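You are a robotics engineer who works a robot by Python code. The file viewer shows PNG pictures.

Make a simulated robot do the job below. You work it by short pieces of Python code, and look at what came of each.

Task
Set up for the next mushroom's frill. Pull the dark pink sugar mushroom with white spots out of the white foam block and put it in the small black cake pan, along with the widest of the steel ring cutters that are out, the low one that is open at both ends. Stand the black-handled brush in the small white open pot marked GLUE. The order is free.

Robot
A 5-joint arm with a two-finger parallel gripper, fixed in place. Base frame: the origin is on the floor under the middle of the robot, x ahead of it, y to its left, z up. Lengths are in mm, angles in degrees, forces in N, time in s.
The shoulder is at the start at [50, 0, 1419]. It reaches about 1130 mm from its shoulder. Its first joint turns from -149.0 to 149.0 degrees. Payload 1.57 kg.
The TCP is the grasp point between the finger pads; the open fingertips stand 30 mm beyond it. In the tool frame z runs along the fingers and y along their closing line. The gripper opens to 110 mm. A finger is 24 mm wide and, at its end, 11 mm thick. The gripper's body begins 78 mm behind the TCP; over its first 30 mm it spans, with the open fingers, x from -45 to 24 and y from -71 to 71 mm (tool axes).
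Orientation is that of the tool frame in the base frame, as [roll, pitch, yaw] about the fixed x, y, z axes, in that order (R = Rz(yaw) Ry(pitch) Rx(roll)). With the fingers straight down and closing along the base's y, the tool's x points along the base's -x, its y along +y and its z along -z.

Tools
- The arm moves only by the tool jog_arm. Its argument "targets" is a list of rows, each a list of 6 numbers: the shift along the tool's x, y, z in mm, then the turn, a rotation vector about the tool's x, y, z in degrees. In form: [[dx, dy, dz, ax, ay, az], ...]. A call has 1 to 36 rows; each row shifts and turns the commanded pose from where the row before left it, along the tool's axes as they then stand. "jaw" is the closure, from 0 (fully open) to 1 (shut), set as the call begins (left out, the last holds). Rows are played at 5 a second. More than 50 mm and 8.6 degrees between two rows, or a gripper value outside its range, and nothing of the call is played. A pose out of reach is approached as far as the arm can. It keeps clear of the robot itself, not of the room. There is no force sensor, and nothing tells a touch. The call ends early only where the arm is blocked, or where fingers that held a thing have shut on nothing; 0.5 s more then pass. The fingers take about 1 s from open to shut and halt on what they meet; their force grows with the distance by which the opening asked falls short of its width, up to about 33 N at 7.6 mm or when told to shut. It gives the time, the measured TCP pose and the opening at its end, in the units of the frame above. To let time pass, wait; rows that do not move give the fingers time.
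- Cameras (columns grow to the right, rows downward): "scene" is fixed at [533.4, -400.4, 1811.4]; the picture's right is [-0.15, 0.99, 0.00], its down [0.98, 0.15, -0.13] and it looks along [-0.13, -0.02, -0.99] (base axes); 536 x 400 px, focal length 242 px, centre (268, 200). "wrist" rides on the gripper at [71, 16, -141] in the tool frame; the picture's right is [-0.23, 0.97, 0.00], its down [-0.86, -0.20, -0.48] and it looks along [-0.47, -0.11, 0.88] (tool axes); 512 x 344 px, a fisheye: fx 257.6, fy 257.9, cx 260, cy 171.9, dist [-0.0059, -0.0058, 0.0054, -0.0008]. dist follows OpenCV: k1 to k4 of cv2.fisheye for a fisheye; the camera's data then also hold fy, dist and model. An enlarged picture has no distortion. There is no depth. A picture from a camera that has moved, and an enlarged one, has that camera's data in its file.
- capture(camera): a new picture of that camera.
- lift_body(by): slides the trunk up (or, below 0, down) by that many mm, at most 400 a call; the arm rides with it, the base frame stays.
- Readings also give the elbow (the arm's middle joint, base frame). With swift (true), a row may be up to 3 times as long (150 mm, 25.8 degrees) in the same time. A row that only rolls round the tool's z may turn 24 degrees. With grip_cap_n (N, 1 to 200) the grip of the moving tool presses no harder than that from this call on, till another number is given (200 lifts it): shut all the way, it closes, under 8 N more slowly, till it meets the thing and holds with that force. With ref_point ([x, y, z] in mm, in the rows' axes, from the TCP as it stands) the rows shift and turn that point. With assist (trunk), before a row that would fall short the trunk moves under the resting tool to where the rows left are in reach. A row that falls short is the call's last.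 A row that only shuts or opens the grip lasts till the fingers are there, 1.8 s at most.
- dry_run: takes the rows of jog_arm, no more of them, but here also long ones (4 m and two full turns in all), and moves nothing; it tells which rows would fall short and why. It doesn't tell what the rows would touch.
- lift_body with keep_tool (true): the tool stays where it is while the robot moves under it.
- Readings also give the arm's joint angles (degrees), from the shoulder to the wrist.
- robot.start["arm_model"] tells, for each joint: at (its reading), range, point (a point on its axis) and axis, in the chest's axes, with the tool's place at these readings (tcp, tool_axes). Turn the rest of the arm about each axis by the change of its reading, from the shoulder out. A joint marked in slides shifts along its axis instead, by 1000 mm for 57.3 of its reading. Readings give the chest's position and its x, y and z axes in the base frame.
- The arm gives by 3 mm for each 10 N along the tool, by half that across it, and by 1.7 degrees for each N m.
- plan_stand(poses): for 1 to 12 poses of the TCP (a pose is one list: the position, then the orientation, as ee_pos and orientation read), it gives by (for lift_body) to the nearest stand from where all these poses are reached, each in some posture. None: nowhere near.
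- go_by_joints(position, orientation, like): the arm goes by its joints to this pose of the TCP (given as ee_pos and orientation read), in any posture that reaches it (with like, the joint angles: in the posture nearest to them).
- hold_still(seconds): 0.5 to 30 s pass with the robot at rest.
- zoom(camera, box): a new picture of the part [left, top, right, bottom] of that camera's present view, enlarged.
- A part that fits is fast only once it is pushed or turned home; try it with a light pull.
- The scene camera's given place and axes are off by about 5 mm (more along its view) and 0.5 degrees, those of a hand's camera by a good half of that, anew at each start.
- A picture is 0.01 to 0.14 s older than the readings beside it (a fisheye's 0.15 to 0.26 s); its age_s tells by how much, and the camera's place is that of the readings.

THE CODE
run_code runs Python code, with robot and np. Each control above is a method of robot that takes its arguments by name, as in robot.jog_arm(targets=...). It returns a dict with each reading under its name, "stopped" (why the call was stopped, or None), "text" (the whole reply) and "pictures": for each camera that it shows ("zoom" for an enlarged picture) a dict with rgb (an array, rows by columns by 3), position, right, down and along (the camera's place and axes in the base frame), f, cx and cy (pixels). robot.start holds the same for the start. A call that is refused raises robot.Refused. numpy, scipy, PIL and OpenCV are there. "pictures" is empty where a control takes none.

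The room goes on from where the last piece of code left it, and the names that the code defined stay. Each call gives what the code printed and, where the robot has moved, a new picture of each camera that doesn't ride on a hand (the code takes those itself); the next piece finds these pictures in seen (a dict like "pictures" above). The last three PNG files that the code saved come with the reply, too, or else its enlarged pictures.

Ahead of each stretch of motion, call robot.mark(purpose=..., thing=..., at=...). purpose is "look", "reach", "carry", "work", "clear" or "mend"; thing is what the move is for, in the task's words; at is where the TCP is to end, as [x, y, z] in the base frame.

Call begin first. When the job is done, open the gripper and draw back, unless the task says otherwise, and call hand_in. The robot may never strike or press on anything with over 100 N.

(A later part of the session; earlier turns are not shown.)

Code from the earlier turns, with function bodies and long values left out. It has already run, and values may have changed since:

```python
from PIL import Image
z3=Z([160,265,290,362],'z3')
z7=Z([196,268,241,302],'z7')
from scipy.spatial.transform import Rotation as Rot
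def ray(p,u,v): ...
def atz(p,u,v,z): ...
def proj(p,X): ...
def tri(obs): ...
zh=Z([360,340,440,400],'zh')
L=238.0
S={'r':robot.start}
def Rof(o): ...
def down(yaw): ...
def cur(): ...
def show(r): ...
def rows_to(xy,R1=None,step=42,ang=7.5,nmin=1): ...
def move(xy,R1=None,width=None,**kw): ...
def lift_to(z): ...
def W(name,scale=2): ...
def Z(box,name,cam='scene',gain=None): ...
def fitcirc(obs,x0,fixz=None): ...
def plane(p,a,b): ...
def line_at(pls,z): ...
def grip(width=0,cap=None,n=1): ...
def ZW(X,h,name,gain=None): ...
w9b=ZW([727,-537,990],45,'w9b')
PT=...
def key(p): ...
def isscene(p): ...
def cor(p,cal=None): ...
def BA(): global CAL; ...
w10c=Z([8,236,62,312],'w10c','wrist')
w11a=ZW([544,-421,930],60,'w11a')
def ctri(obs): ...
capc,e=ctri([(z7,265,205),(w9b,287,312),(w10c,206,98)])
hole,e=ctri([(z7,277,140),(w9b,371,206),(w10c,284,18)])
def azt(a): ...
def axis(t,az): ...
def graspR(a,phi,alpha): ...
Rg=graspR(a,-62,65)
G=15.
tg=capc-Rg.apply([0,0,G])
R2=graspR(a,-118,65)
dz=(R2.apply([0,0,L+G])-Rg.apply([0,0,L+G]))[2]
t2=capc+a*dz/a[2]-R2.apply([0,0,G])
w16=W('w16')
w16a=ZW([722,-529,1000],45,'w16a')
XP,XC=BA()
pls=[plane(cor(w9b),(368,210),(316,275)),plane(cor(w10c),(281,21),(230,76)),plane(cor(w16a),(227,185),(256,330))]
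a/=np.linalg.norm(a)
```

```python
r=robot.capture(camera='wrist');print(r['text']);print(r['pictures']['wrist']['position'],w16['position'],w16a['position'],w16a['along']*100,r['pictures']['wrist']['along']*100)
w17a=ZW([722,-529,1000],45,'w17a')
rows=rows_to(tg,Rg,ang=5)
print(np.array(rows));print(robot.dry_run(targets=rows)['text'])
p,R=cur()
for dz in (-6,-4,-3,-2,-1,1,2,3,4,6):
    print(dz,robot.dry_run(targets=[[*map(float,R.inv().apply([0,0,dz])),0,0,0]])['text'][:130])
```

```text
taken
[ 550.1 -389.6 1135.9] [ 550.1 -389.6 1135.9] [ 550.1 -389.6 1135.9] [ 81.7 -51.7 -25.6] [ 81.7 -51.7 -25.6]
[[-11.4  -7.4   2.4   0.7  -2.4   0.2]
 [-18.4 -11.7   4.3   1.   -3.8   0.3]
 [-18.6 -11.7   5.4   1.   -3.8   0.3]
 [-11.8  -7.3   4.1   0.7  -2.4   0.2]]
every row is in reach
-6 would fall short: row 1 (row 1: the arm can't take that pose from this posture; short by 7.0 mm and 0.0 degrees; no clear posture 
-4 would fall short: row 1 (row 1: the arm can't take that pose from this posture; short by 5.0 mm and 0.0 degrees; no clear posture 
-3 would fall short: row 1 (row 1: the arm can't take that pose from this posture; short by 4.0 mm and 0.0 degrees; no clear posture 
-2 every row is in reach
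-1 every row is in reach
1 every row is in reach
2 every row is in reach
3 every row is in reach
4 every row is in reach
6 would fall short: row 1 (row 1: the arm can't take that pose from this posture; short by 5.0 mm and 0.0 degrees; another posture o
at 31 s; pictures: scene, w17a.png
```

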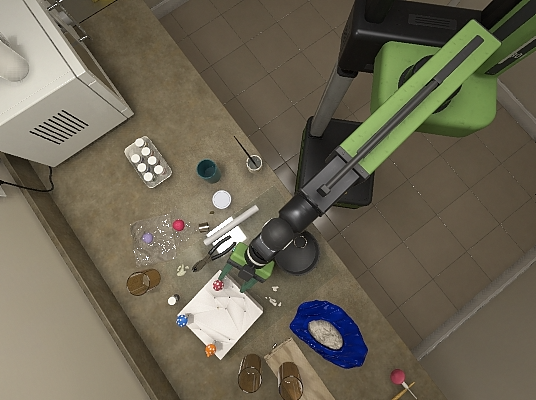

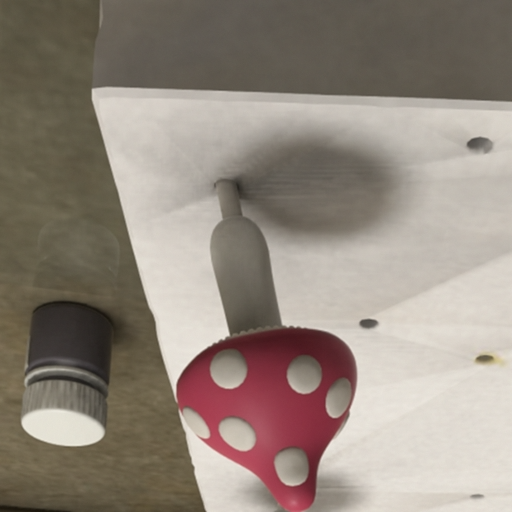

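```python
for k in PT:
    print(k,[round(float(np.linalg.norm(np.cross(XP[k]-o,d))),1) for o,d in [ray(cor(p),u,v) for p,u,v in PT[k]]])
s17=Z([205,255,265,300],'s17')
w17b=Z([185,95,345,205],'w17b','wrist',0.7)
p,R=cur()
for s in(-1,1):
    X=p+R.apply([0,s*30.9,30]);print(X,proj(s17,X),proj(cor(s17),X),proj(w17b,X),proj(cor(w17b),X))
```

```text
top [0.1, 0.1, 0.0]
scrap [0.1, 0.1]
mtip [0.4, 0.4, 0.6, 0.3]
sp1 [0.4, 0.3, 0.4, 0.1]
sp2 [0.4, 0.1, 0.5, 0.3]
sp3 [0.4, 0.2, 0.4, 0.1]
sp4 [0.5, 0.2, 0.3, 0.0]
hole [0.8, 0.7, 1.2, 0.7]
h1 [0.5, 0.4, 0.7]
h2 [2.5, 5.1, 32.6]
fc [0.4, 0.2, 0.3, 0.1]
ball [0.3, 0.6, 0.6, 0.2, 0.4]
lid [0.2, 0.6, 0.5]
mw [0.3, 0.3]
mw2 [0.9, 0.9]
bottle [0.4, 0.8, 0.3, 1.2]
cap0 [0.1, 0.1]
cap1 [0.2, 0.2]
cap2 [0.1, 0.1]
cap3 [0.0, 0.0]
cap4 [0.2, 0.2]
cap5 [0.0, 0.0]
cap6 [0.1, 0.1]
capc [0.2, 0.3, 1.0, 1.1]
[ 686.2 -510.9 1075. ] [[163.4 198.4]] [[154.6 201.9]] [[118.6 273.6]] [[110.8 281.2]]
[ 710.  -454.9 1064.1] [[322.2 290.5]] [[312.5 293.6]] [[368.4 219.6]] [[353.  227.6]]
at 31 s; pictures: s17.png, w17b.png
```

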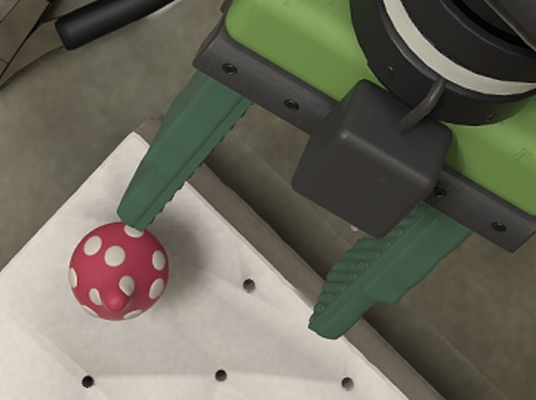

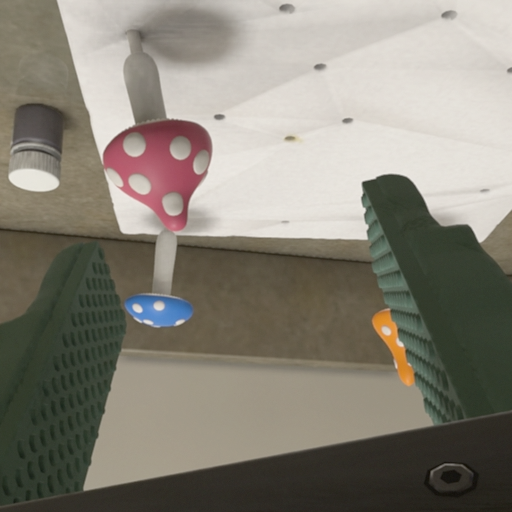

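```python
PT['h2'][-1]=(w17b,320,67)
PT['h3']=[(w16a,369,323),(z7,223,352)]
PT['h4']=[(w17b,449,15),(z3,346,137)]
PT['h5']=[(w17b,347,120.5),(z3,271,181),(w9b,389,395)]
XP,XC=BA()
for k in ('mtip','hole','capc','fc','h2','h3','h4','h5'):print(k,XP[k],np.round(ctri(PT[k])[1],1))
print(XC['pan'],XC['panf'],XC['ringb'])
print(azt(XP['capc']-XP['hole']),azt(XP['mtip']-XP['hole']))
for s in(-1,1):
  for x in (10,-10):
    X=p+R.apply([x,s*30.9,30]);print(s,x,proj(cor(s17),X),proj(w17b,X),proj(cor(w17b),X))
```

```text
cost 58.28925052714336 [-1.58 -5.38 -2.96 -0.21  0.36 -0.21] [ 2.1  -0.54 -4.47  0.16 -0.09  0.17]
mtip [ 728.4 -523.6 1040.3] [0.3 0.4 0.5 0.1]
hole [ 715.7 -533.3  975.6] [0.6 0.6 1.1 0.5]
capc [ 723.2 -527.7 1018.2] [0.3 0.1 1.  0.9]
fc [ 682.9 -537.6  974. ] [0.2 0.3 0.3 0.3]
h2 [ 765.7 -490.   974.5] [0.2 0.1 0.1]
h3 [ 775.3 -539.   974.3] [0. 0.]
h4 [ 761.9 -442.5  974.5] [0.3 0.3]
h5 [ 804.2 -497.   974.4] [0.1 0.2 0.2]
[ 585.7 -287.4  969.    79.1] [ 586.5 -286.9  915.3   74.1] [ 539.8 -419.6  912.6   20. ]
(np.float64(12.4), np.float64(36.5)) (np.float64(13.9), np.float64(37.6))
-1 10 [[166.  178.2]] [[106.1 236.5]] [[ 98.4 249. ]]
-1 -10 [[141.7 227.4]] [[130.5 308.9]] [[122.9 319.4]]
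1 10 [[322.  269.1]] [[362.  179.7]] [[347.6 192.8]]
1 -10 [[301.5 319.8]] [[374.6 257.5]] [[360.9 268.3]]
at 31 s; pictures: none, as the robot has not moved
```

```python
def ok(rows): return 'every row' in robot.dry_run(targets=rows)['text']
def margin(rows):
    R=cur()[1]
    for r in rows:R=R*Rot.from_rotvec(np.radians(r[3:]))
    good=[dz for dz in np.arange(-6,6.1,0.5) if ok(rows+[[*map(float,R.inv().apply([0,0,dz])),0,0,0]])]
    return (min(good),max(good)) if good else None
def centred(rows):
    m=margin(rows);print('margin',m)
    c=sum(m)/2;R=cur()[1];out=[]
    for r in rows:
        out.append([*map(float,np.array(r[:3])+R.inv().apply([0,0,c/len(rows)])),*r[3:]]);R=R*Rot.from_rotvec(np.radians(r[3:]))
    assert ok(out);return out
def go(rows,**kw):
    r=robot.jog_arm(targets=rows,**kw);show(r)
    for l in r['text'].split('\n'):
        if 'reach' in l or 'short' in l:print(l)
    return r
capc=np.array([723.3,-527.5,1017.]);a=axis(12.5,36.5);Rg=graspR(a,-62,65)
tg=capc-Rg.apply([0,0,G]);print(tg)
go(centred(rows_to(tg,Rg,ang=5)))
w18=W('w18')
w18a=ZW([722,-529,1008],48,'w18a')
```

```text
[ 712.3 -520.7 1024.6]
margin (np.float64(0.0), np.float64(6.0))
{'time_s': 31.9, 'ee_pos': [710.0, -519.0, 1133.6], 'orientation': [-159.8, 57.6, 172.4], 'grip_width': 61.8, 'joint angles': [40.4, 0.0, 0.0, 6.6, 15.2, -31.4, -30.1], 'chest position': [-0.1, 0.4, 1252.8], 'stopped': None}
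at 32 s; pictures: scene, w18.png, w18a.png
```

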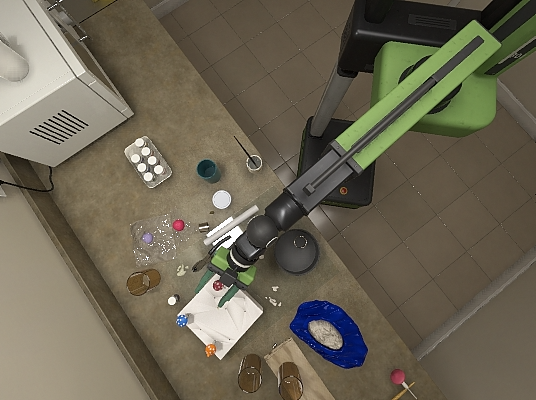

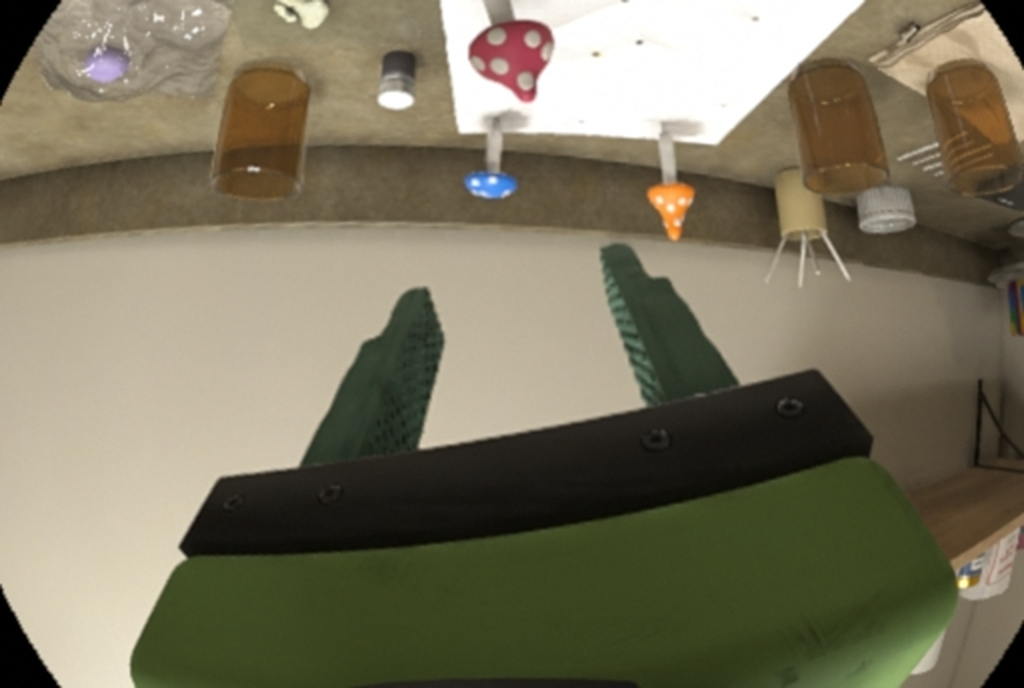

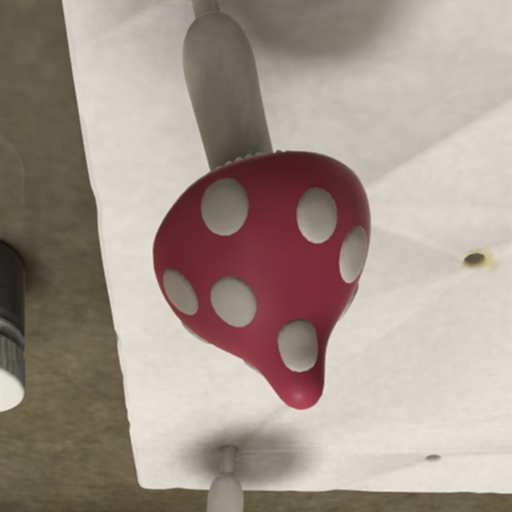

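```python
print(proj(cor(w18a),XP['capc']),proj(cor(w18a),XP['mtip']),proj(cor(w18a),XP['sp1']))
p,R=cur();print(R.inv().apply(capc-np.r_[p[:2],1024.5]))
lift_to(1024.5)
w19=W('w19')
w19a=Z([185,75,345,215],'w19a','wrist',0.8)
s19=Z([191,265,245,305],'s19')
p,R=cur();print(R.inv().apply(capc-p))
```

```text
[[256.9 246.4]] [[297.6 388.7]] [[231.1 298.5]]
[-1.3 -0.7 17.4]
{'time_s': 33.6, 'ee_pos': [709.5, -518.4, 1024.7], 'orientation': [-159.7, 57.6, 172.2], 'grip_width': 61.8, 'joint angles': [40.4, 0.0, 0.0, 6.6, 15.2, -31.4, -30.0], 'chest position': [-0.4, 0.3, 1143.9], 'stopped': None}
[-1.5 -0.9 18.2]
at 34 s; pictures: scene, w19.png, w19a.png, s19.png
```

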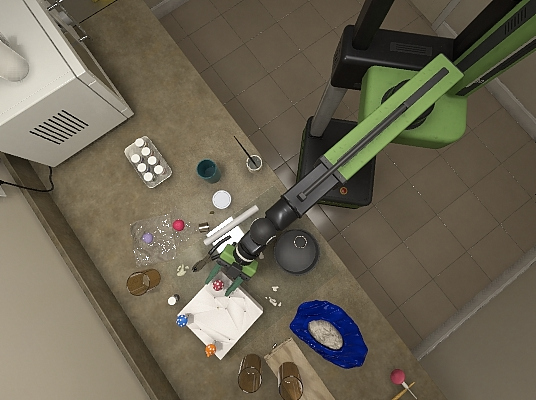

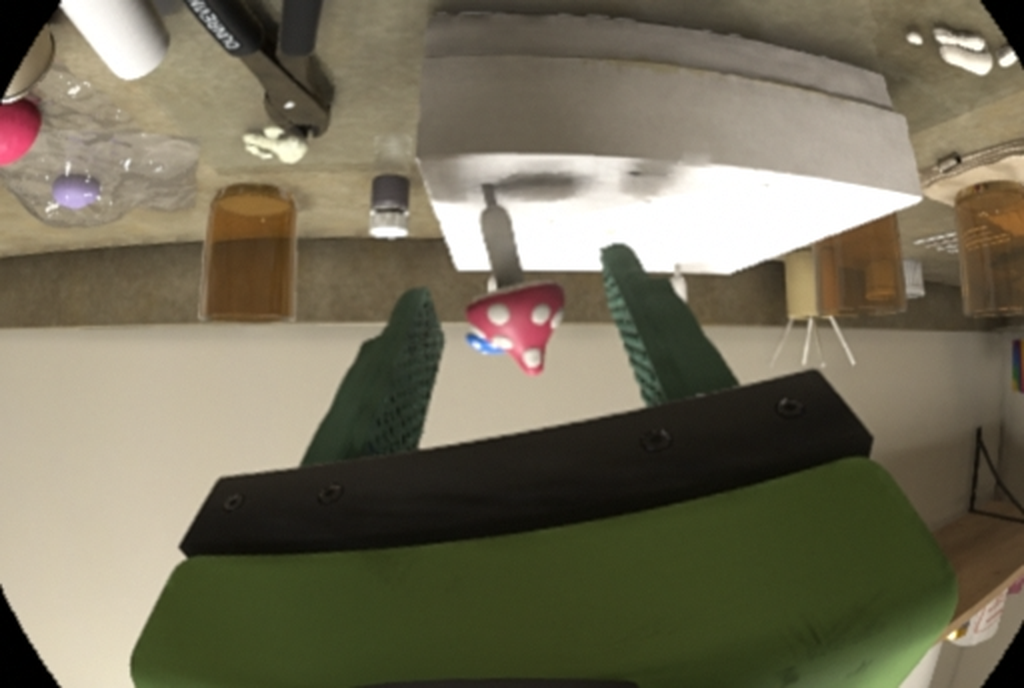

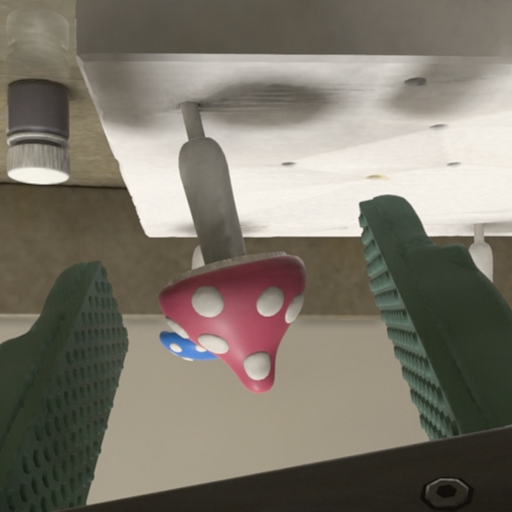

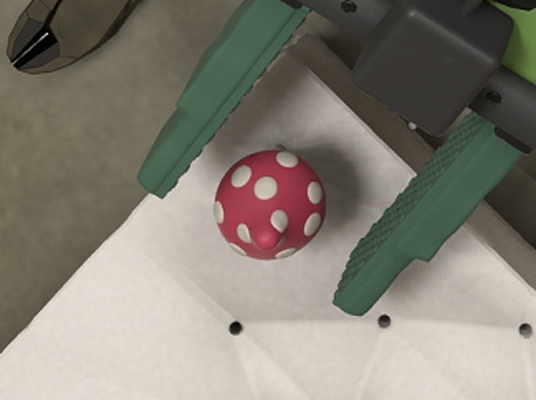

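```python
p11,R11=np.array([540.7,-422.7,949.7]),Rof([-180.0,0.1,-127.6])
pts=[(262,150),(129,268),(398,266),(263,386),(168,185),(358,183)]
for z in (934,937,940):
    c=fitcirc([(cor(w11a),pts)],[540,-420,z,21],fixz=z)[0];print(z,c[3].round(1),R11.inv().apply(np.r_[c[:2],z]-p11))
X,e=ctri([(w19a,233,286),(s19,269,204)]);print(X,e,R.inv().apply(X-p))
H,e=ctri([(w19a,189,105),(s19,281,148),(w16a,228,185),(w9b,371,206)]);print(H,e,azt(X-H))
n,c=plane(cor(w19a),(189,105),(224,259));print(np.degrees(np.arcsin(n@a)))
print('axis in tool',R.inv().apply(a)*100)
```

```text
934 22.9 [-3.2  1.1 15.7]
937 22.4 [-1.7  1.5 12.7]
940 22.0 [-0.3  1.8  9.7]
[ 725.  -528.6 1012.1] [0.38371256015890903, 0.38371256015865185] [ 1.7 -0.2 22.4]
[ 717.2 -534.7  971.8] [2.4060748831534773, 1.210269973942131, 1.393972629618993, 1.9454924650959122] (np.float64(13.8), np.float64(38.1))
0.3853150004466928
axis in tool [-90.7   0.6 -42. ]
at 34 s; pictures: none, as the robot has not moved
```

```python
print(margin([[-1,-2,3,0,0,0]]))
r=go([[-1,-2,3,0,0,0],[0]*6],jaw=1,grip_cap_n=7)
w20a=Z([185,75,345,215],'w20a','wrist',0.8)
s20=Z([191,265,245,305],'s20')
```

```text
(np.float64(-3.5), np.float64(3.5))
{'time_s': 34.6, 'ee_pos': [710.5, -522.7, 1025.2], 'orientation': [-159.8, 57.6, 172.2], 'grip_width': 49.5, 'joint angles': [40.5, 0.0, 0.0, 6.8, 15.4, -31.4, -30.3], 'chest position': [-0.4, 0.3, 1144.1], 'stopped': None}
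at 35 s; pictures: scene, w20a.png, s20.png
```

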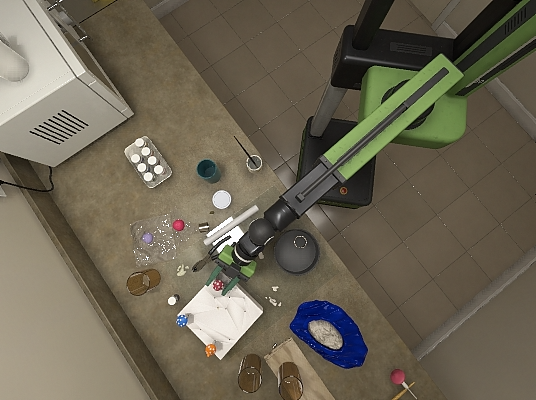

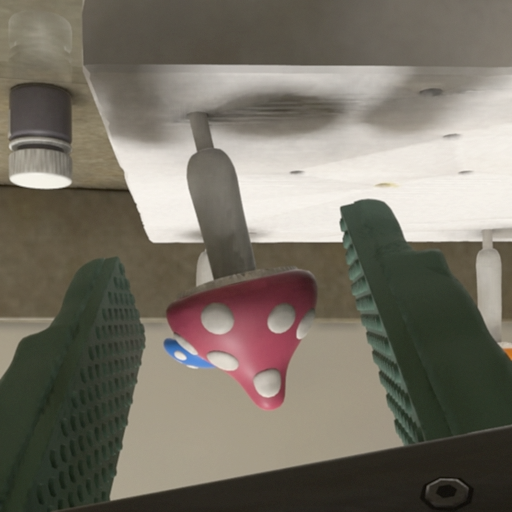

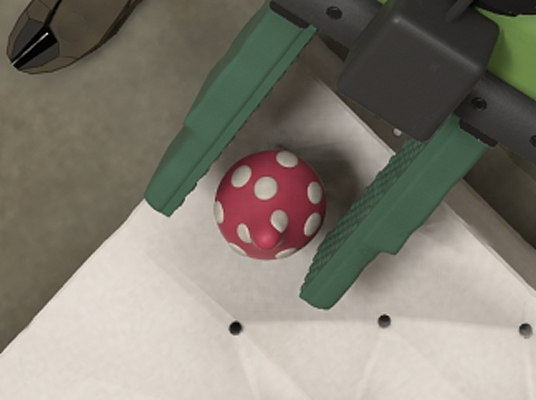

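```python
r=grip(0,7)
w21a=Z([185,75,345,215],'w21a','wrist',0.8)
s21=Z([191,265,245,305],'s21')
```

```text
{'time_s': 36.5, 'ee_pos': [710.2, -522.8, 1025.2], 'orientation': [-159.8, 57.6, 172.2], 'grip_width': 32.9, 'joint angles': [40.6, 0.0, 0.0, 6.8, 15.5, -31.5, -30.3], 'chest position': [-0.4, 0.3, 1144.1], 'stopped': None}
at 37 s; pictures: scene, w21a.png, s21.png
```

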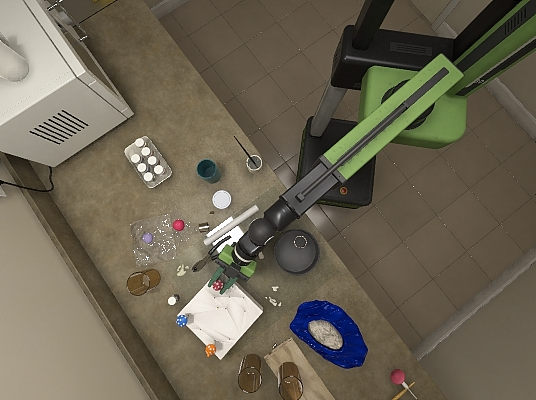

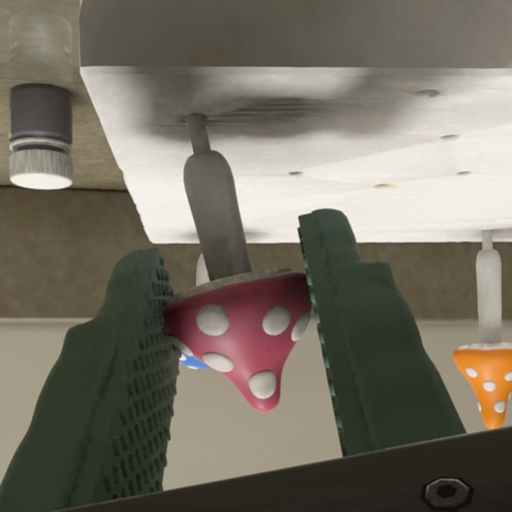

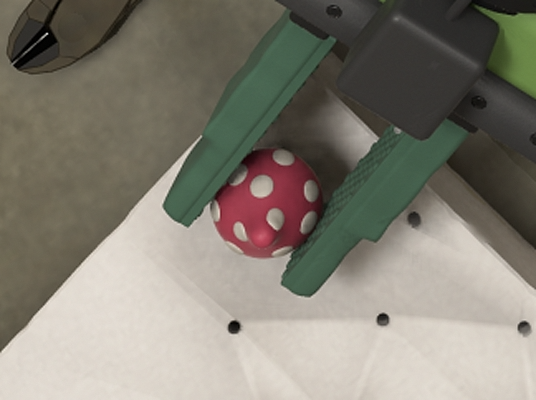

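```python
gp=np.array([0,0,16.]);a=axis(12.5,36.5)
def screw(phis):
    p0,R0=cur();c0=p0+R0.apply(gp);Ps=[p0];Rs=[R0]
    for f in phis:
        R=Rot.from_rotvec(a*np.radians(f))*R0
        dz=(R.apply(gp+[0,0,L])-R0.apply(gp+[0,0,L]))[2]
        Ps.append(c0+a*dz/a[2]-R.apply(gp));Rs.append(R)
    print('pull',dz/a[2],Ps[-1])
    return [[float(x) for x in np.r_[Rs[i].inv().apply(Ps[i+1]-Ps[i]),np.degrees((Rs[i].inv()*Rs[i+1]).as_rotvec())]] for i in range(len(phis))],Ps[-1]
phis=[-3,-7,-11,-14,-17.5,-22,-27,-32,-37,-42,-47,-52,-56]
srows,pe=screw(phis);print(margin(srows[:4]),margin(srows[:8]),margin(srows))
srows=centred(srows)
robot.mark(purpose='work',thing='dark pink sugar mushroom with white spots',at=[float(x) for x in pe])
go(srows[:4])
w22a=Z([185,55,345,215],'w22a','wrist',0.8)
s22=Z([160,265,290,362],'s22')
p,R=cur();print(p+R.apply(gp))
```

```text
pull 47.97302559125363 [ 729.2 -508.7 1069.1]
(np.float64(-1.5), np.float64(5.5)) (np.float64(-2.0), np.float64(5.5)) (np.float64(-3.0), np.float64(4.5))
margin (np.float64(-3.0), np.float64(4.5))
{'time_s': 37.9, 'ee_pos': [715.7, -518.0, 1035.9], 'orientation': [-155.9, 59.6, 162.0], 'grip_width': 32.9, 'joint angles': [35.4, 0.0, 0.0, 6.6, -18.6, -29.0, 7.7], 'chest position': [-0.4, 0.2, 1144.1], 'stopped': None}
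[ 725.7 -528.1 1028.5]
at 38 s; pictures: scene, w22a.png, s22.png
```

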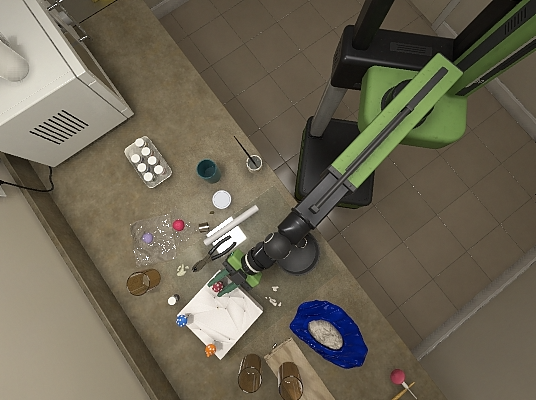

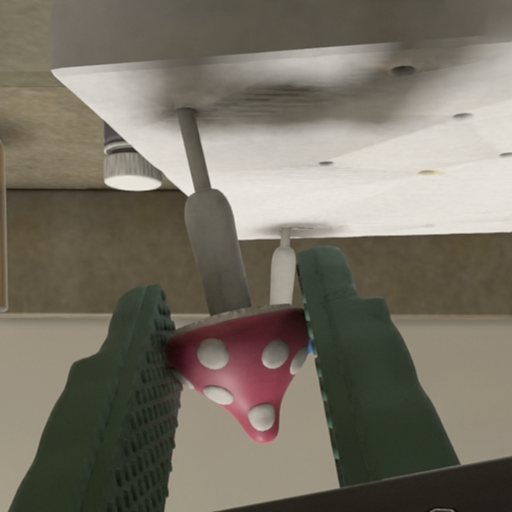

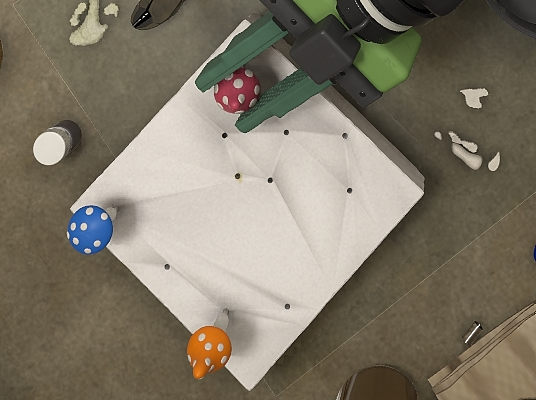

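```python
print(ok(srows[4:]),margin(srows[4:]))
go(srows[4:])
w23=W('w23')
w23a=Z([165,25,345,205],'w23a','wrist',0.8)
s23=Z([160,265,290,362],'s23')
p,R=cur();print(p+R.apply(gp))
```

```text
True (np.float64(-2.5), np.float64(5.0))
{'time_s': 40.3, 'ee_pos': [730.7, -507.1, 1068.5], 'orientation': [-150.2, 68.4, 125.8], 'grip_width': 32.9, 'joint angles': [23.0, 0.0, 0.0, 11.6, -69.3, -64.4, 69.6], 'chest position': [-0.5, 0.2, 1144.1], 'stopped': None}
[ 731.8 -522.2 1063.4]
at 40 s; pictures: scene, w23.png, w23a.png, s23.png
```

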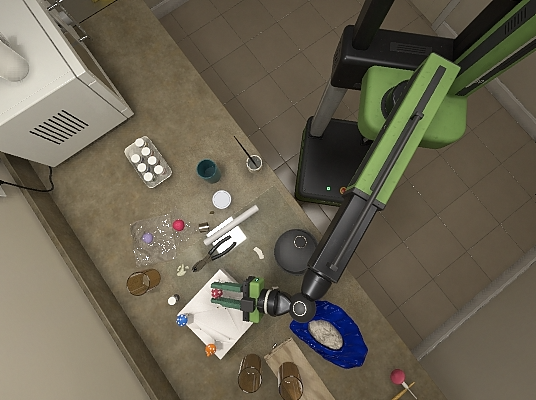

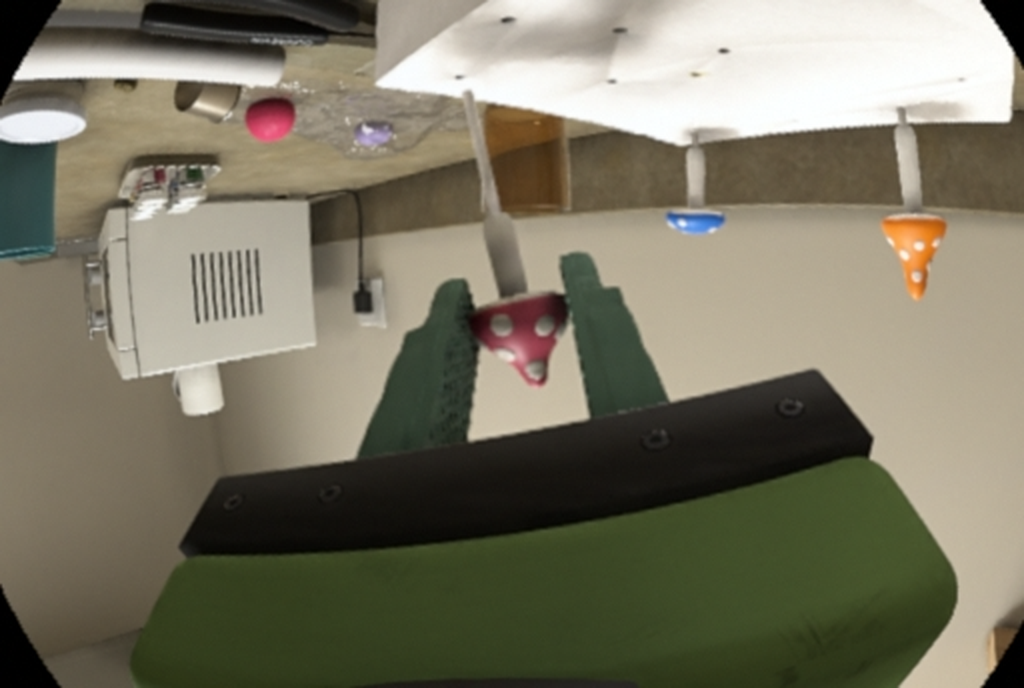

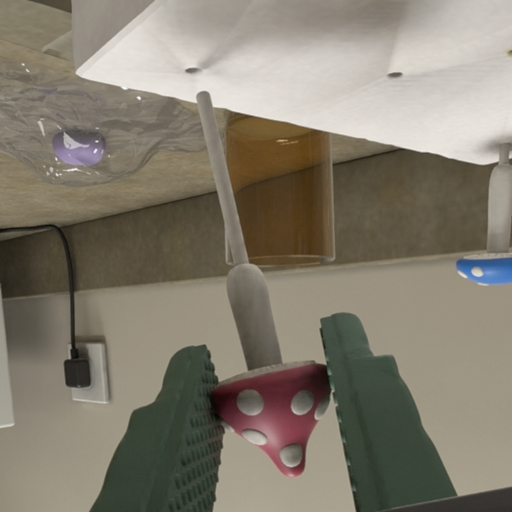

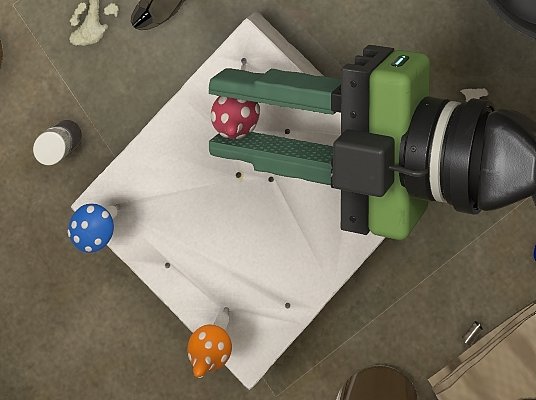

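```python
psi=110;u=np.array([np.cos(np.radians(psi)),np.sin(np.radians(psi)),0]);v=np.array([u[1],-u[0],0])
Rp=down(psi)*Rot.from_rotvec([0,np.radians(14.5),0]);print(Rp.apply([0,0,100]),Rp.apply([76,0,35]))
panc=np.array([586.5,-287,915.]);cp=panc-25*u+7*v+[0,0,19.5];tp=cp-Rp.apply(gp);print(cp,tp)
robot.mark(purpose='carry',thing='dark pink sugar mushroom with white spots',at=[float(x) for x in tp])
show(robot.lift_body(by=152))
rows=centred(rows_to(tp,Rp,ang=7.5))
print([margin(rows[:k]) for k in (3,6,9,12)])
go(rows)
w24=W('w24')
w24a=Z([150,15,380,225],'w24a','wrist',0.7)
```

```text
[ -8.6  23.5 -96.8] [-28.2  77.4 -14.9]
[ 601.6 -308.1  934.5] [ 603.  -311.9  950. ]
{'time_s': 42.5, 'ee_pos': [730.4, -506.3, 1220.7], 'orientation': [-150.2, 68.4, 125.8], 'grip_width': 32.9, 'joint angles': [23.0, 0.0, 0.0, 11.6, -69.2, -64.4, 69.5], 'chest position': [1.0, 0.4, 1296.2], 'stopped': None}
margin (np.float64(-4.5), np.float64(1.0))
[(np.float64(-3.0), np.float64(4.0)), (np.float64(-1.5), np.float64(4.5)), (np.float64(-1.5), np.float64(4.0)), (np.float64(-1.5), np.float64(3.5))]
{'time_s': 46.1, 'ee_pos': [603.0, -313.1, 1066.2], 'orientation': [-179.8, -14.4, 110.0], 'grip_width': 32.9, 'joint angles': [32.7, 0.0, 0.0, 9.3, 8.7, -101.5, 38.2], 'chest position': [1.0, 0.4, 1296.4], 'stopped': None}
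at 46 s; pictures: scene, w24.png, w24a.png
```

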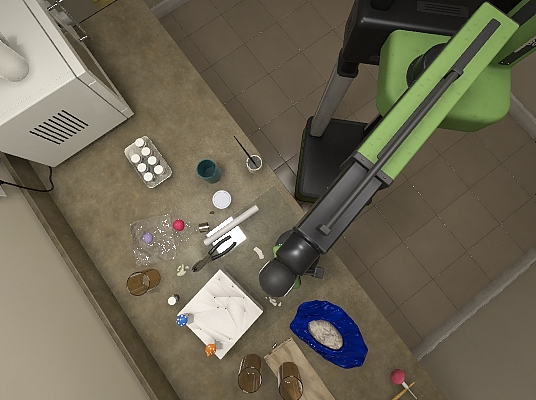

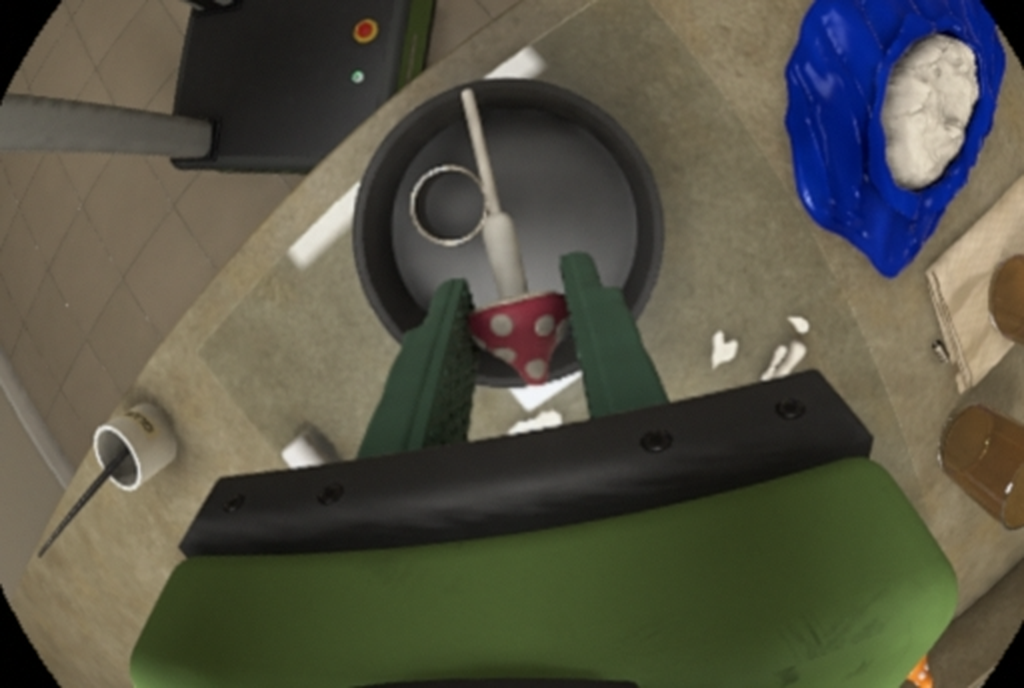

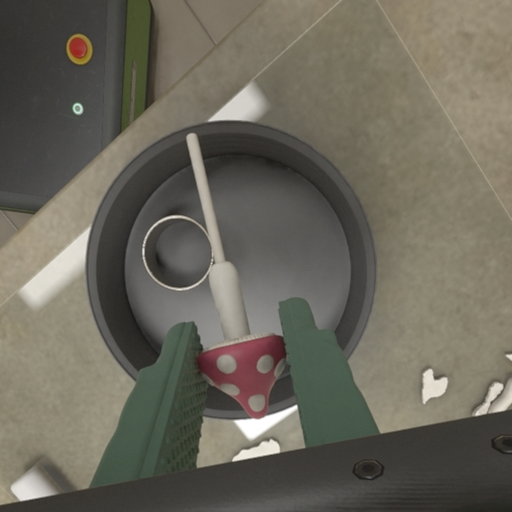

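```python
q=cor(w24a);p,R=cur()
rim=[(232,120),(86,268),(376,268),(238,420),(128,163),(335,166)]
fl=[(238,154),(124,268),(351,268),(158,187),(318,187)]
for z in (965,969,973):print('rim',z,fitcirc([(q,rim)],[586,-287,z,79],fixz=z)[0])
for z in (911,915,919):print('floor',z,fitcirc([(q,fl)],[586,-287,z,74],fixz=z)[0])
rc=fitcirc([(q,[(178,215),(141,252),(179,290),(215,252)])],[553,-279,942,21],fixz=942)[0];print('ring',rc)
for n,t in [('pick tip',[76,0,51]),('cap',[0,0,16]),('cap tip',[-22,0,6]),('f-',[12,-22,30]),('f-',[12,-39,5]),('f+',[-12,42,-20])]:
    X=p+R.apply(t);print(n,X-[0,0,116],proj(q,X),'r pan',np.linalg.norm(X[:2]-panc[:2]).round(1),'r ring',np.linalg.norm(X[:2]-rc[:2]).round(1))
```

```text
rim 965 [ 586.  -286.8  960.7   81.5]
rim 969 [ 586.3 -286.6  969.    80.2]
rim 973 [ 586.7 -286.4  970.7   79. ]
floor 911 [ 586.2 -286.2  911.    76.6]
floor 915 [ 586.5 -286.   912.6   75.6]
floor 919 [ 586.8 -285.8  919.    74.6]
ring [ 551.6 -275.1  933.2   22.2]
pick tip [ 573.3 -232.1  919.7] [[195.3 139.6]] r pan 56.5 r ring 48.2
cap [ 601.6 -309.4  934.7] [[240.9 355.2]] r pan 27.0 r ring 60.6
cap tip [ 609.8 -331.7  938.9] [[253.7 415.4]] r pan 50.4 r ring 81.2
f- [ 575.7 -302.7  924.2] [[182.1 325.8]] r pan 19.1 r ring 36.7
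f- [ 561.9 -314.4  948.5] [[129.6 361.2]] r pan 36.8 r ring 40.7
f+ [ 648.2 -314.3  966.4] [[375.5 408.8]] r pan 67.5 r ring 104.2
at 46 s; pictures: none, as the robot has not moved
```

```python
lift_to(951)
w25a=Z([150,15,380,225],'w25a','wrist',0.7)
```

```text
{'time_s': 47.9, 'ee_pos': [603.3, -312.3, 950.2], 'orientation': [-179.8, -14.4, 110.0], 'grip_width': 32.9, 'joint angles': [32.7, 0.0, 0.0, 9.3, 8.7, -101.5, 38.2], 'chest position': [0.5, -0.4, 1181.3], 'stopped': None}
at 48 s; pictures: scene, w25a.png
```

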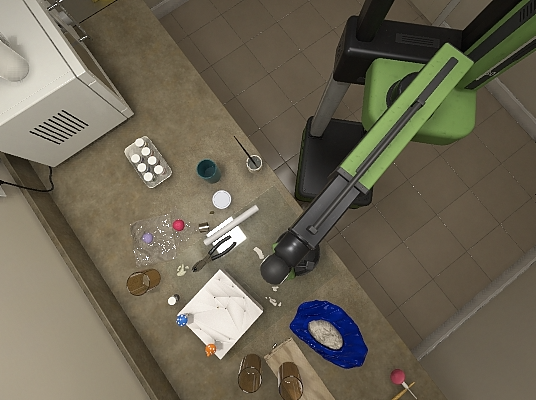

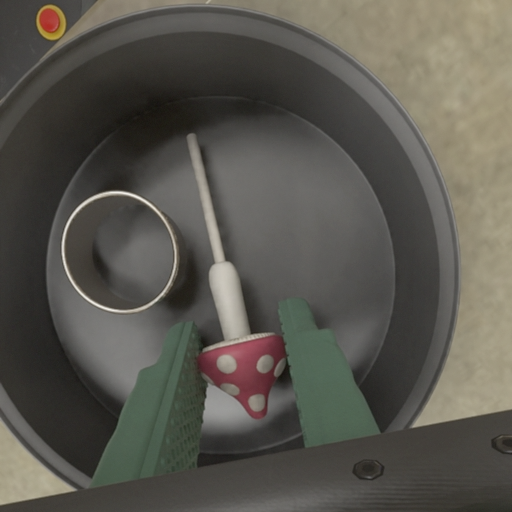

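```python
fl2=[(218,96),(47,272),(396,272),(235,454),(340,145),(100,143)]
print(fitcirc([(cor(w24a),fl),(cor(w25a),fl2)],[586,-287,915,74]))
print(fitcirc([(w24a,fl),(w25a,fl2)],[586,-287,915,74]))
print(fitcirc([(cor(w24a),[(178,215),(141,252),(179,290),(215,252)]),(cor(w25a),[(117,191),(61,248),(124,313),(180,255)])],[553,-279,942,21]))
for z in (930,935,940):print(z,np.linalg.norm(atz(cor(w25a),198,362,z)-atz(cor(w25a),287,346,z)))
```

```text
(array([ 585. , -289.8,  885.4,   84.2]), array([ 0.9, -0.7, -1.7,  0.7,  0.8, -0.7, -0.4,  0.3,  0.9, -0.1, -0.2]))
(array([ 583.3, -292.4,  882.5,   83.8]), array([ 0.8, -0.6, -1.5,  0.6,  0.8, -0.6, -0.4,  0.3,  0.8, -0.1, -0.2]))
(array([ 547. , -276.5,  917.2,   24.3]), array([ 0.7,  0.4, -1.9,  0.2, -1.5,  0.3,  1.1,  0.6]))
930 36.152600261649255
935 35.13913077954939
940 34.12566129744955
at 48 s; pictures: none, as the robot has not moved
```

```python
from scipy.ndimage import map_coordinates,gaussian_filter
w26a=Z([150,15,380,225],'w26a','wrist',0.7)
print(w24a['f'],w25a['f'],w24a['position'],w25a['position'],np.abs(w26a['rgb'].astype(int)-w25a['rgb']).mean())
def ridge(p,c,r0,r1,angs,mode):
    g=gaussian_filter(p['rgb'].mean(2),0.6);out=[]
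    for t in np.radians(angs):
        rr=np.arange(r0,r1,0.1);xs=c[0]+rr*np.cos(t);ys=c[1]+rr*np.sin(t)
        v=map_coordinates(g,[ys,xs],order=3)
        i=np.argmax(v) if mode=='max' else np.argmax(np.gradient(v))
        out.append((xs[i],ys[i]))
    return out
ra=ridge(w24a,(178,252),30,43,range(40,300,15),'max');rb=ridge(w26a,(121,252),50,68,range(0,360,15),'max')
print('ring',fitcirc([(cor(w24a),ra),(cor(w26a),rb)],[553,-279,942,21]))
pa=ridge(w24a,(232,269),135,160,[-60,-45,-30,-15,0,15,30,150,165,210],'g');pb=ridge(w26a,(212,262),235,275,[-80,-60,-45,-30,-15,0,15,30,130,138],'g')
print('rim',fitcirc([(cor(w24a),pa),(cor(w26a),pb)],[586,-287,969,79]))
for z in (935,940,945):print(z,fitcirc([(cor(w26a),rb)],[553,-279,z,21],fixz=z)[0],fitcirc([(cor(w24a),ra)],[553,-279,z,21],fixz=z)[0])
for z in (910,915,920):print(z,fitcirc([(cor(w26a),fl2)],[553,-279,z,21],fixz=z)[0])
```

```text
457.0 457.0 [ 606.4 -275.  1221.3] [ 607.1 -275.6 1104.3] 0.9037348429361979
ring (array([ 548.2, -276.6,  922.8,   22.9]), array([ 3. , -1.6, -1.7, -1.7, -1.6, -1.3, -0.9, -0.6, -0.2,  0.2,  0.6,
        0.8,  1.1,  1.2,  1.2,  1. ,  1. ,  0.8, -0. ,  0.2,  0.5,  0.8,
        1. ,  1. ,  0.9,  0.8,  0.8,  0.7,  0.5,  0.3, -0.1, -0.4, -0.6,
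       -0.9, -1.1, -1.1, -1. , -1. , -1. , -0.8, -0.6, -0.4]))
rim (array([ 585.7, -288.5,  957.2,   83.8]), array([ 0.9,  0.9,  0.3, -0.1, -0.5, -0.9, -1.1, -0.4, -0. ,  1.1, -1.1,
       -0.8, -0.6, -0.3, -0. ,  0.2,  1.3,  1.4,  0. , -0.2]))
935 [ 552.3 -277.4 2056.7   21.3] [ 550.8 -275.2  961.3   22.1]
940 [ 554.  -277.3  939.9   20.7] [ 551.8 -275.2  940.    21.8]
945 [ 555.6 -277.2  945.    20.1] [ 552.7 -275.2  945.1   21.4]
910 [ 588.  -288.6 1044.3   75. ]
915 [ 588.5 -288.2  915.    73.1]
920 [ 589.  -287.8  920.8   71.2]
at 48 s; pictures: w26a.png
```

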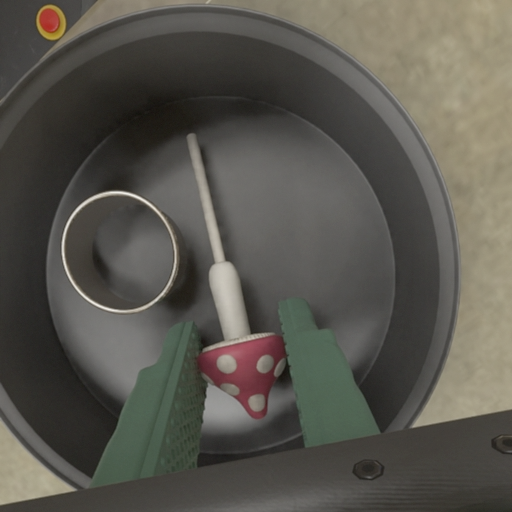

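```python
robot.mark(purpose='clear',thing='dark pink sugar mushroom with white spots',at=[603,-312,1100])
grip(45)
w27a=Z([150,15,380,225],'w27a','wrist',0.7)
```

```text
{'time_s': 48.5, 'ee_pos': [603.2, -312.4, 950.4], 'orientation': [-179.8, -14.4, 110.0], 'grip_width': 44.9, 'joint angles': [32.7, 0.0, 0.0, 9.3, 8.7, -101.5, 38.2], 'chest position': [0.5, -0.4, 1181.5], 'stopped': None}
at 48 s; pictures: scene, w27a.png
```

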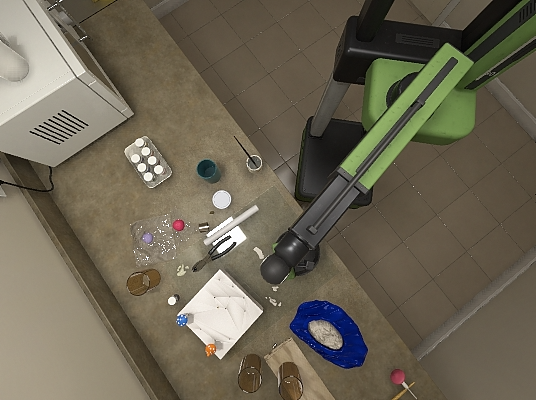

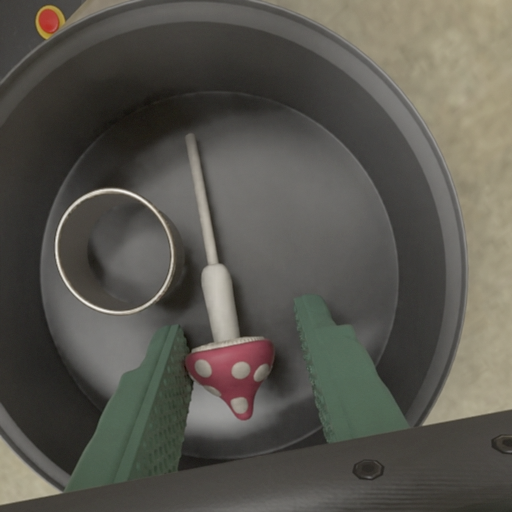

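```python
lift_to(1130)
grip(110)
w28=W('w28')
w28a=ZW([586,-287,930],70,'w28a',0.7)
s28=Z([160,265,290,362],'s28')
```

```text
{'time_s': 50.9, 'ee_pos': [603.6, -313.0, 1130.2], 'orientation': [-179.8, -14.4, 110.0], 'grip_width': 44.9, 'joint angles': [32.7, 0.0, 0.0, 9.3, 8.7, -101.5, 38.2], 'chest position': [0.4, 0.3, 1360.1], 'stopped': None}
{'time_s': 51.9, 'ee_pos': [602.6, -314.0, 1130.4], 'orientation': [-179.8, -14.3, 110.0], 'grip_width': 109.9, 'joint angles': [32.7, 0.0, 0.0, 9.3, 8.7, -101.5, 38.1], 'chest position': [-0.5, -0.3, 1362.1], 'stopped': None}
at 52 s; pictures: scene, w28.png, w28a.png, s28.png
```

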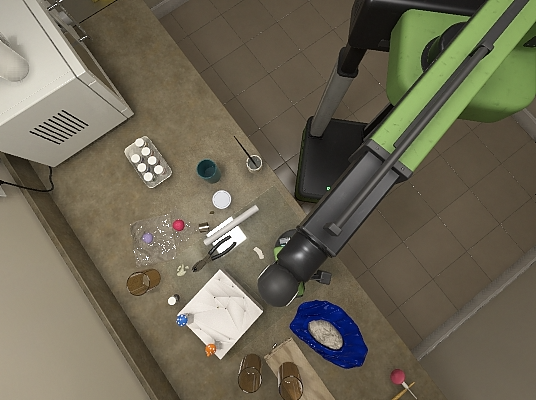

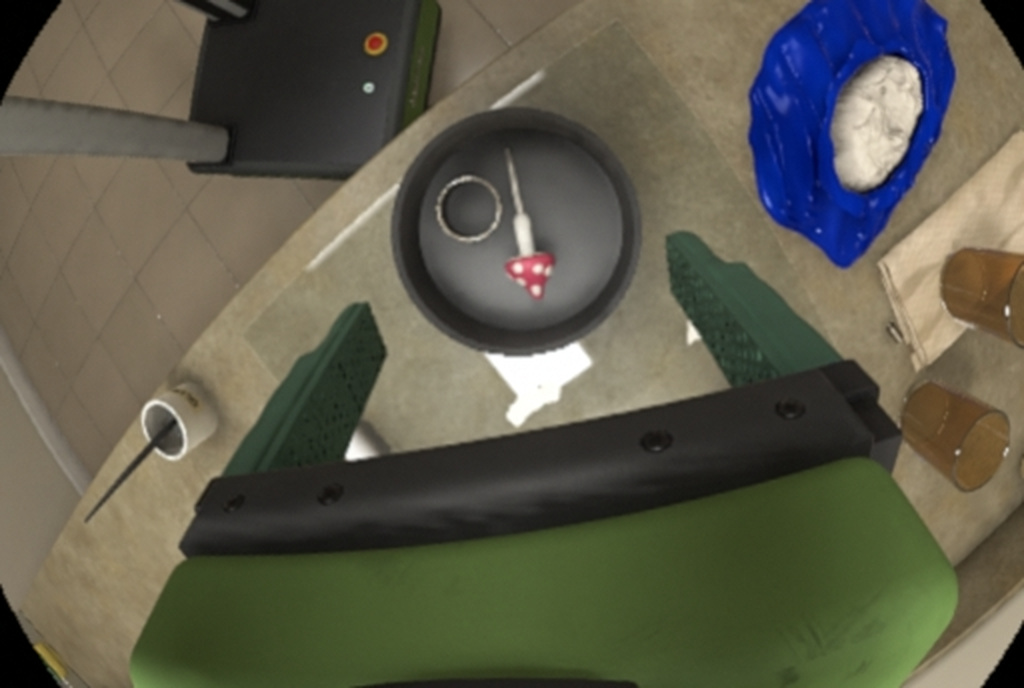

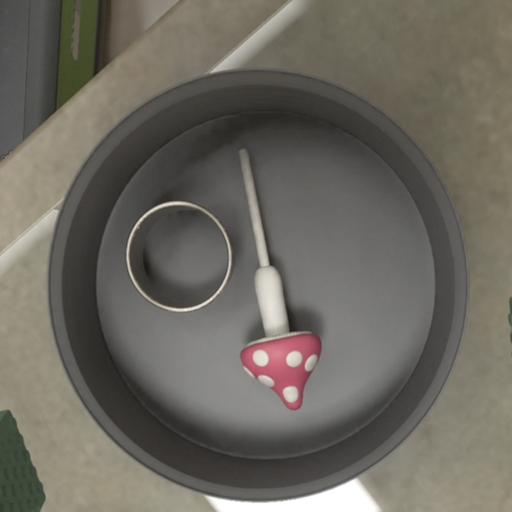

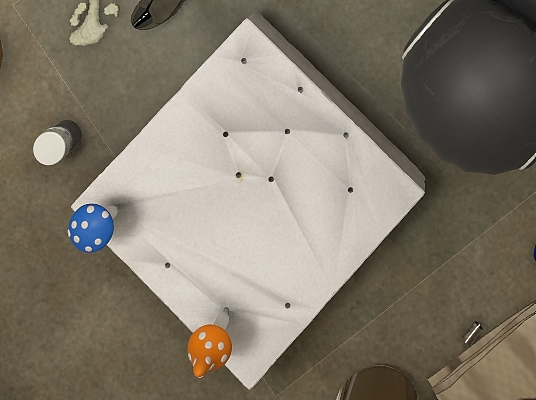

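```python
cr=lambda p,b:np.array(Image.fromarray(p['rgb']).crop(b).resize((320,320),Image.BICUBIC))
Image.fromarray(np.vstack([np.hstack([cr(p,b) for p in (z3,s28)]) for b in [(55,192,127,264),(174,314,246,386)]])).save('cmp.png')
s29=Z([215,128,285,180],'s29')
```

```text
at 52 s; pictures: cmp.png, s29.png
```

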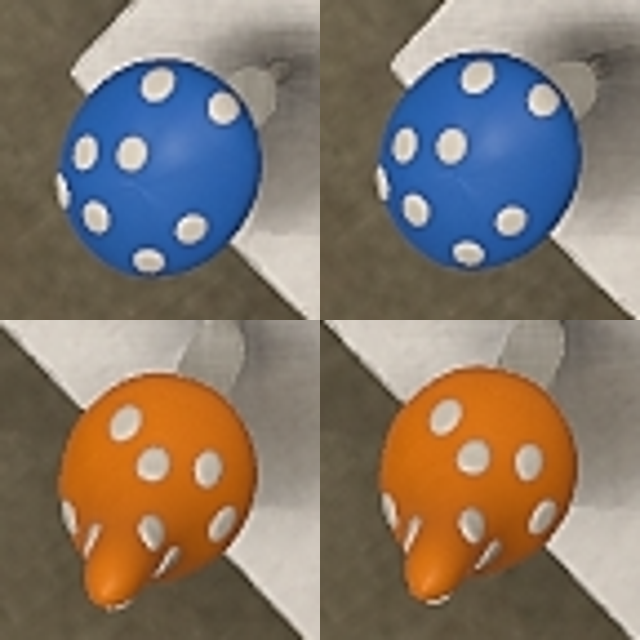

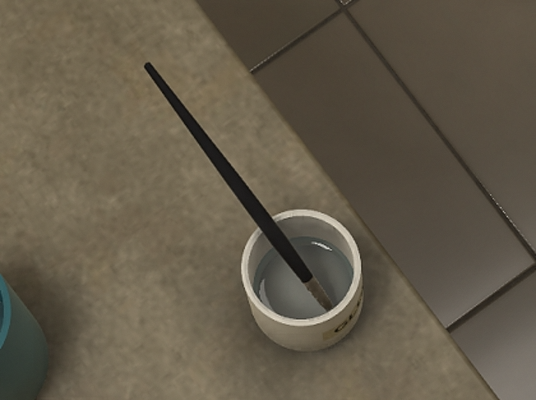

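Request:
hand_in()

```text
Handed in.
```

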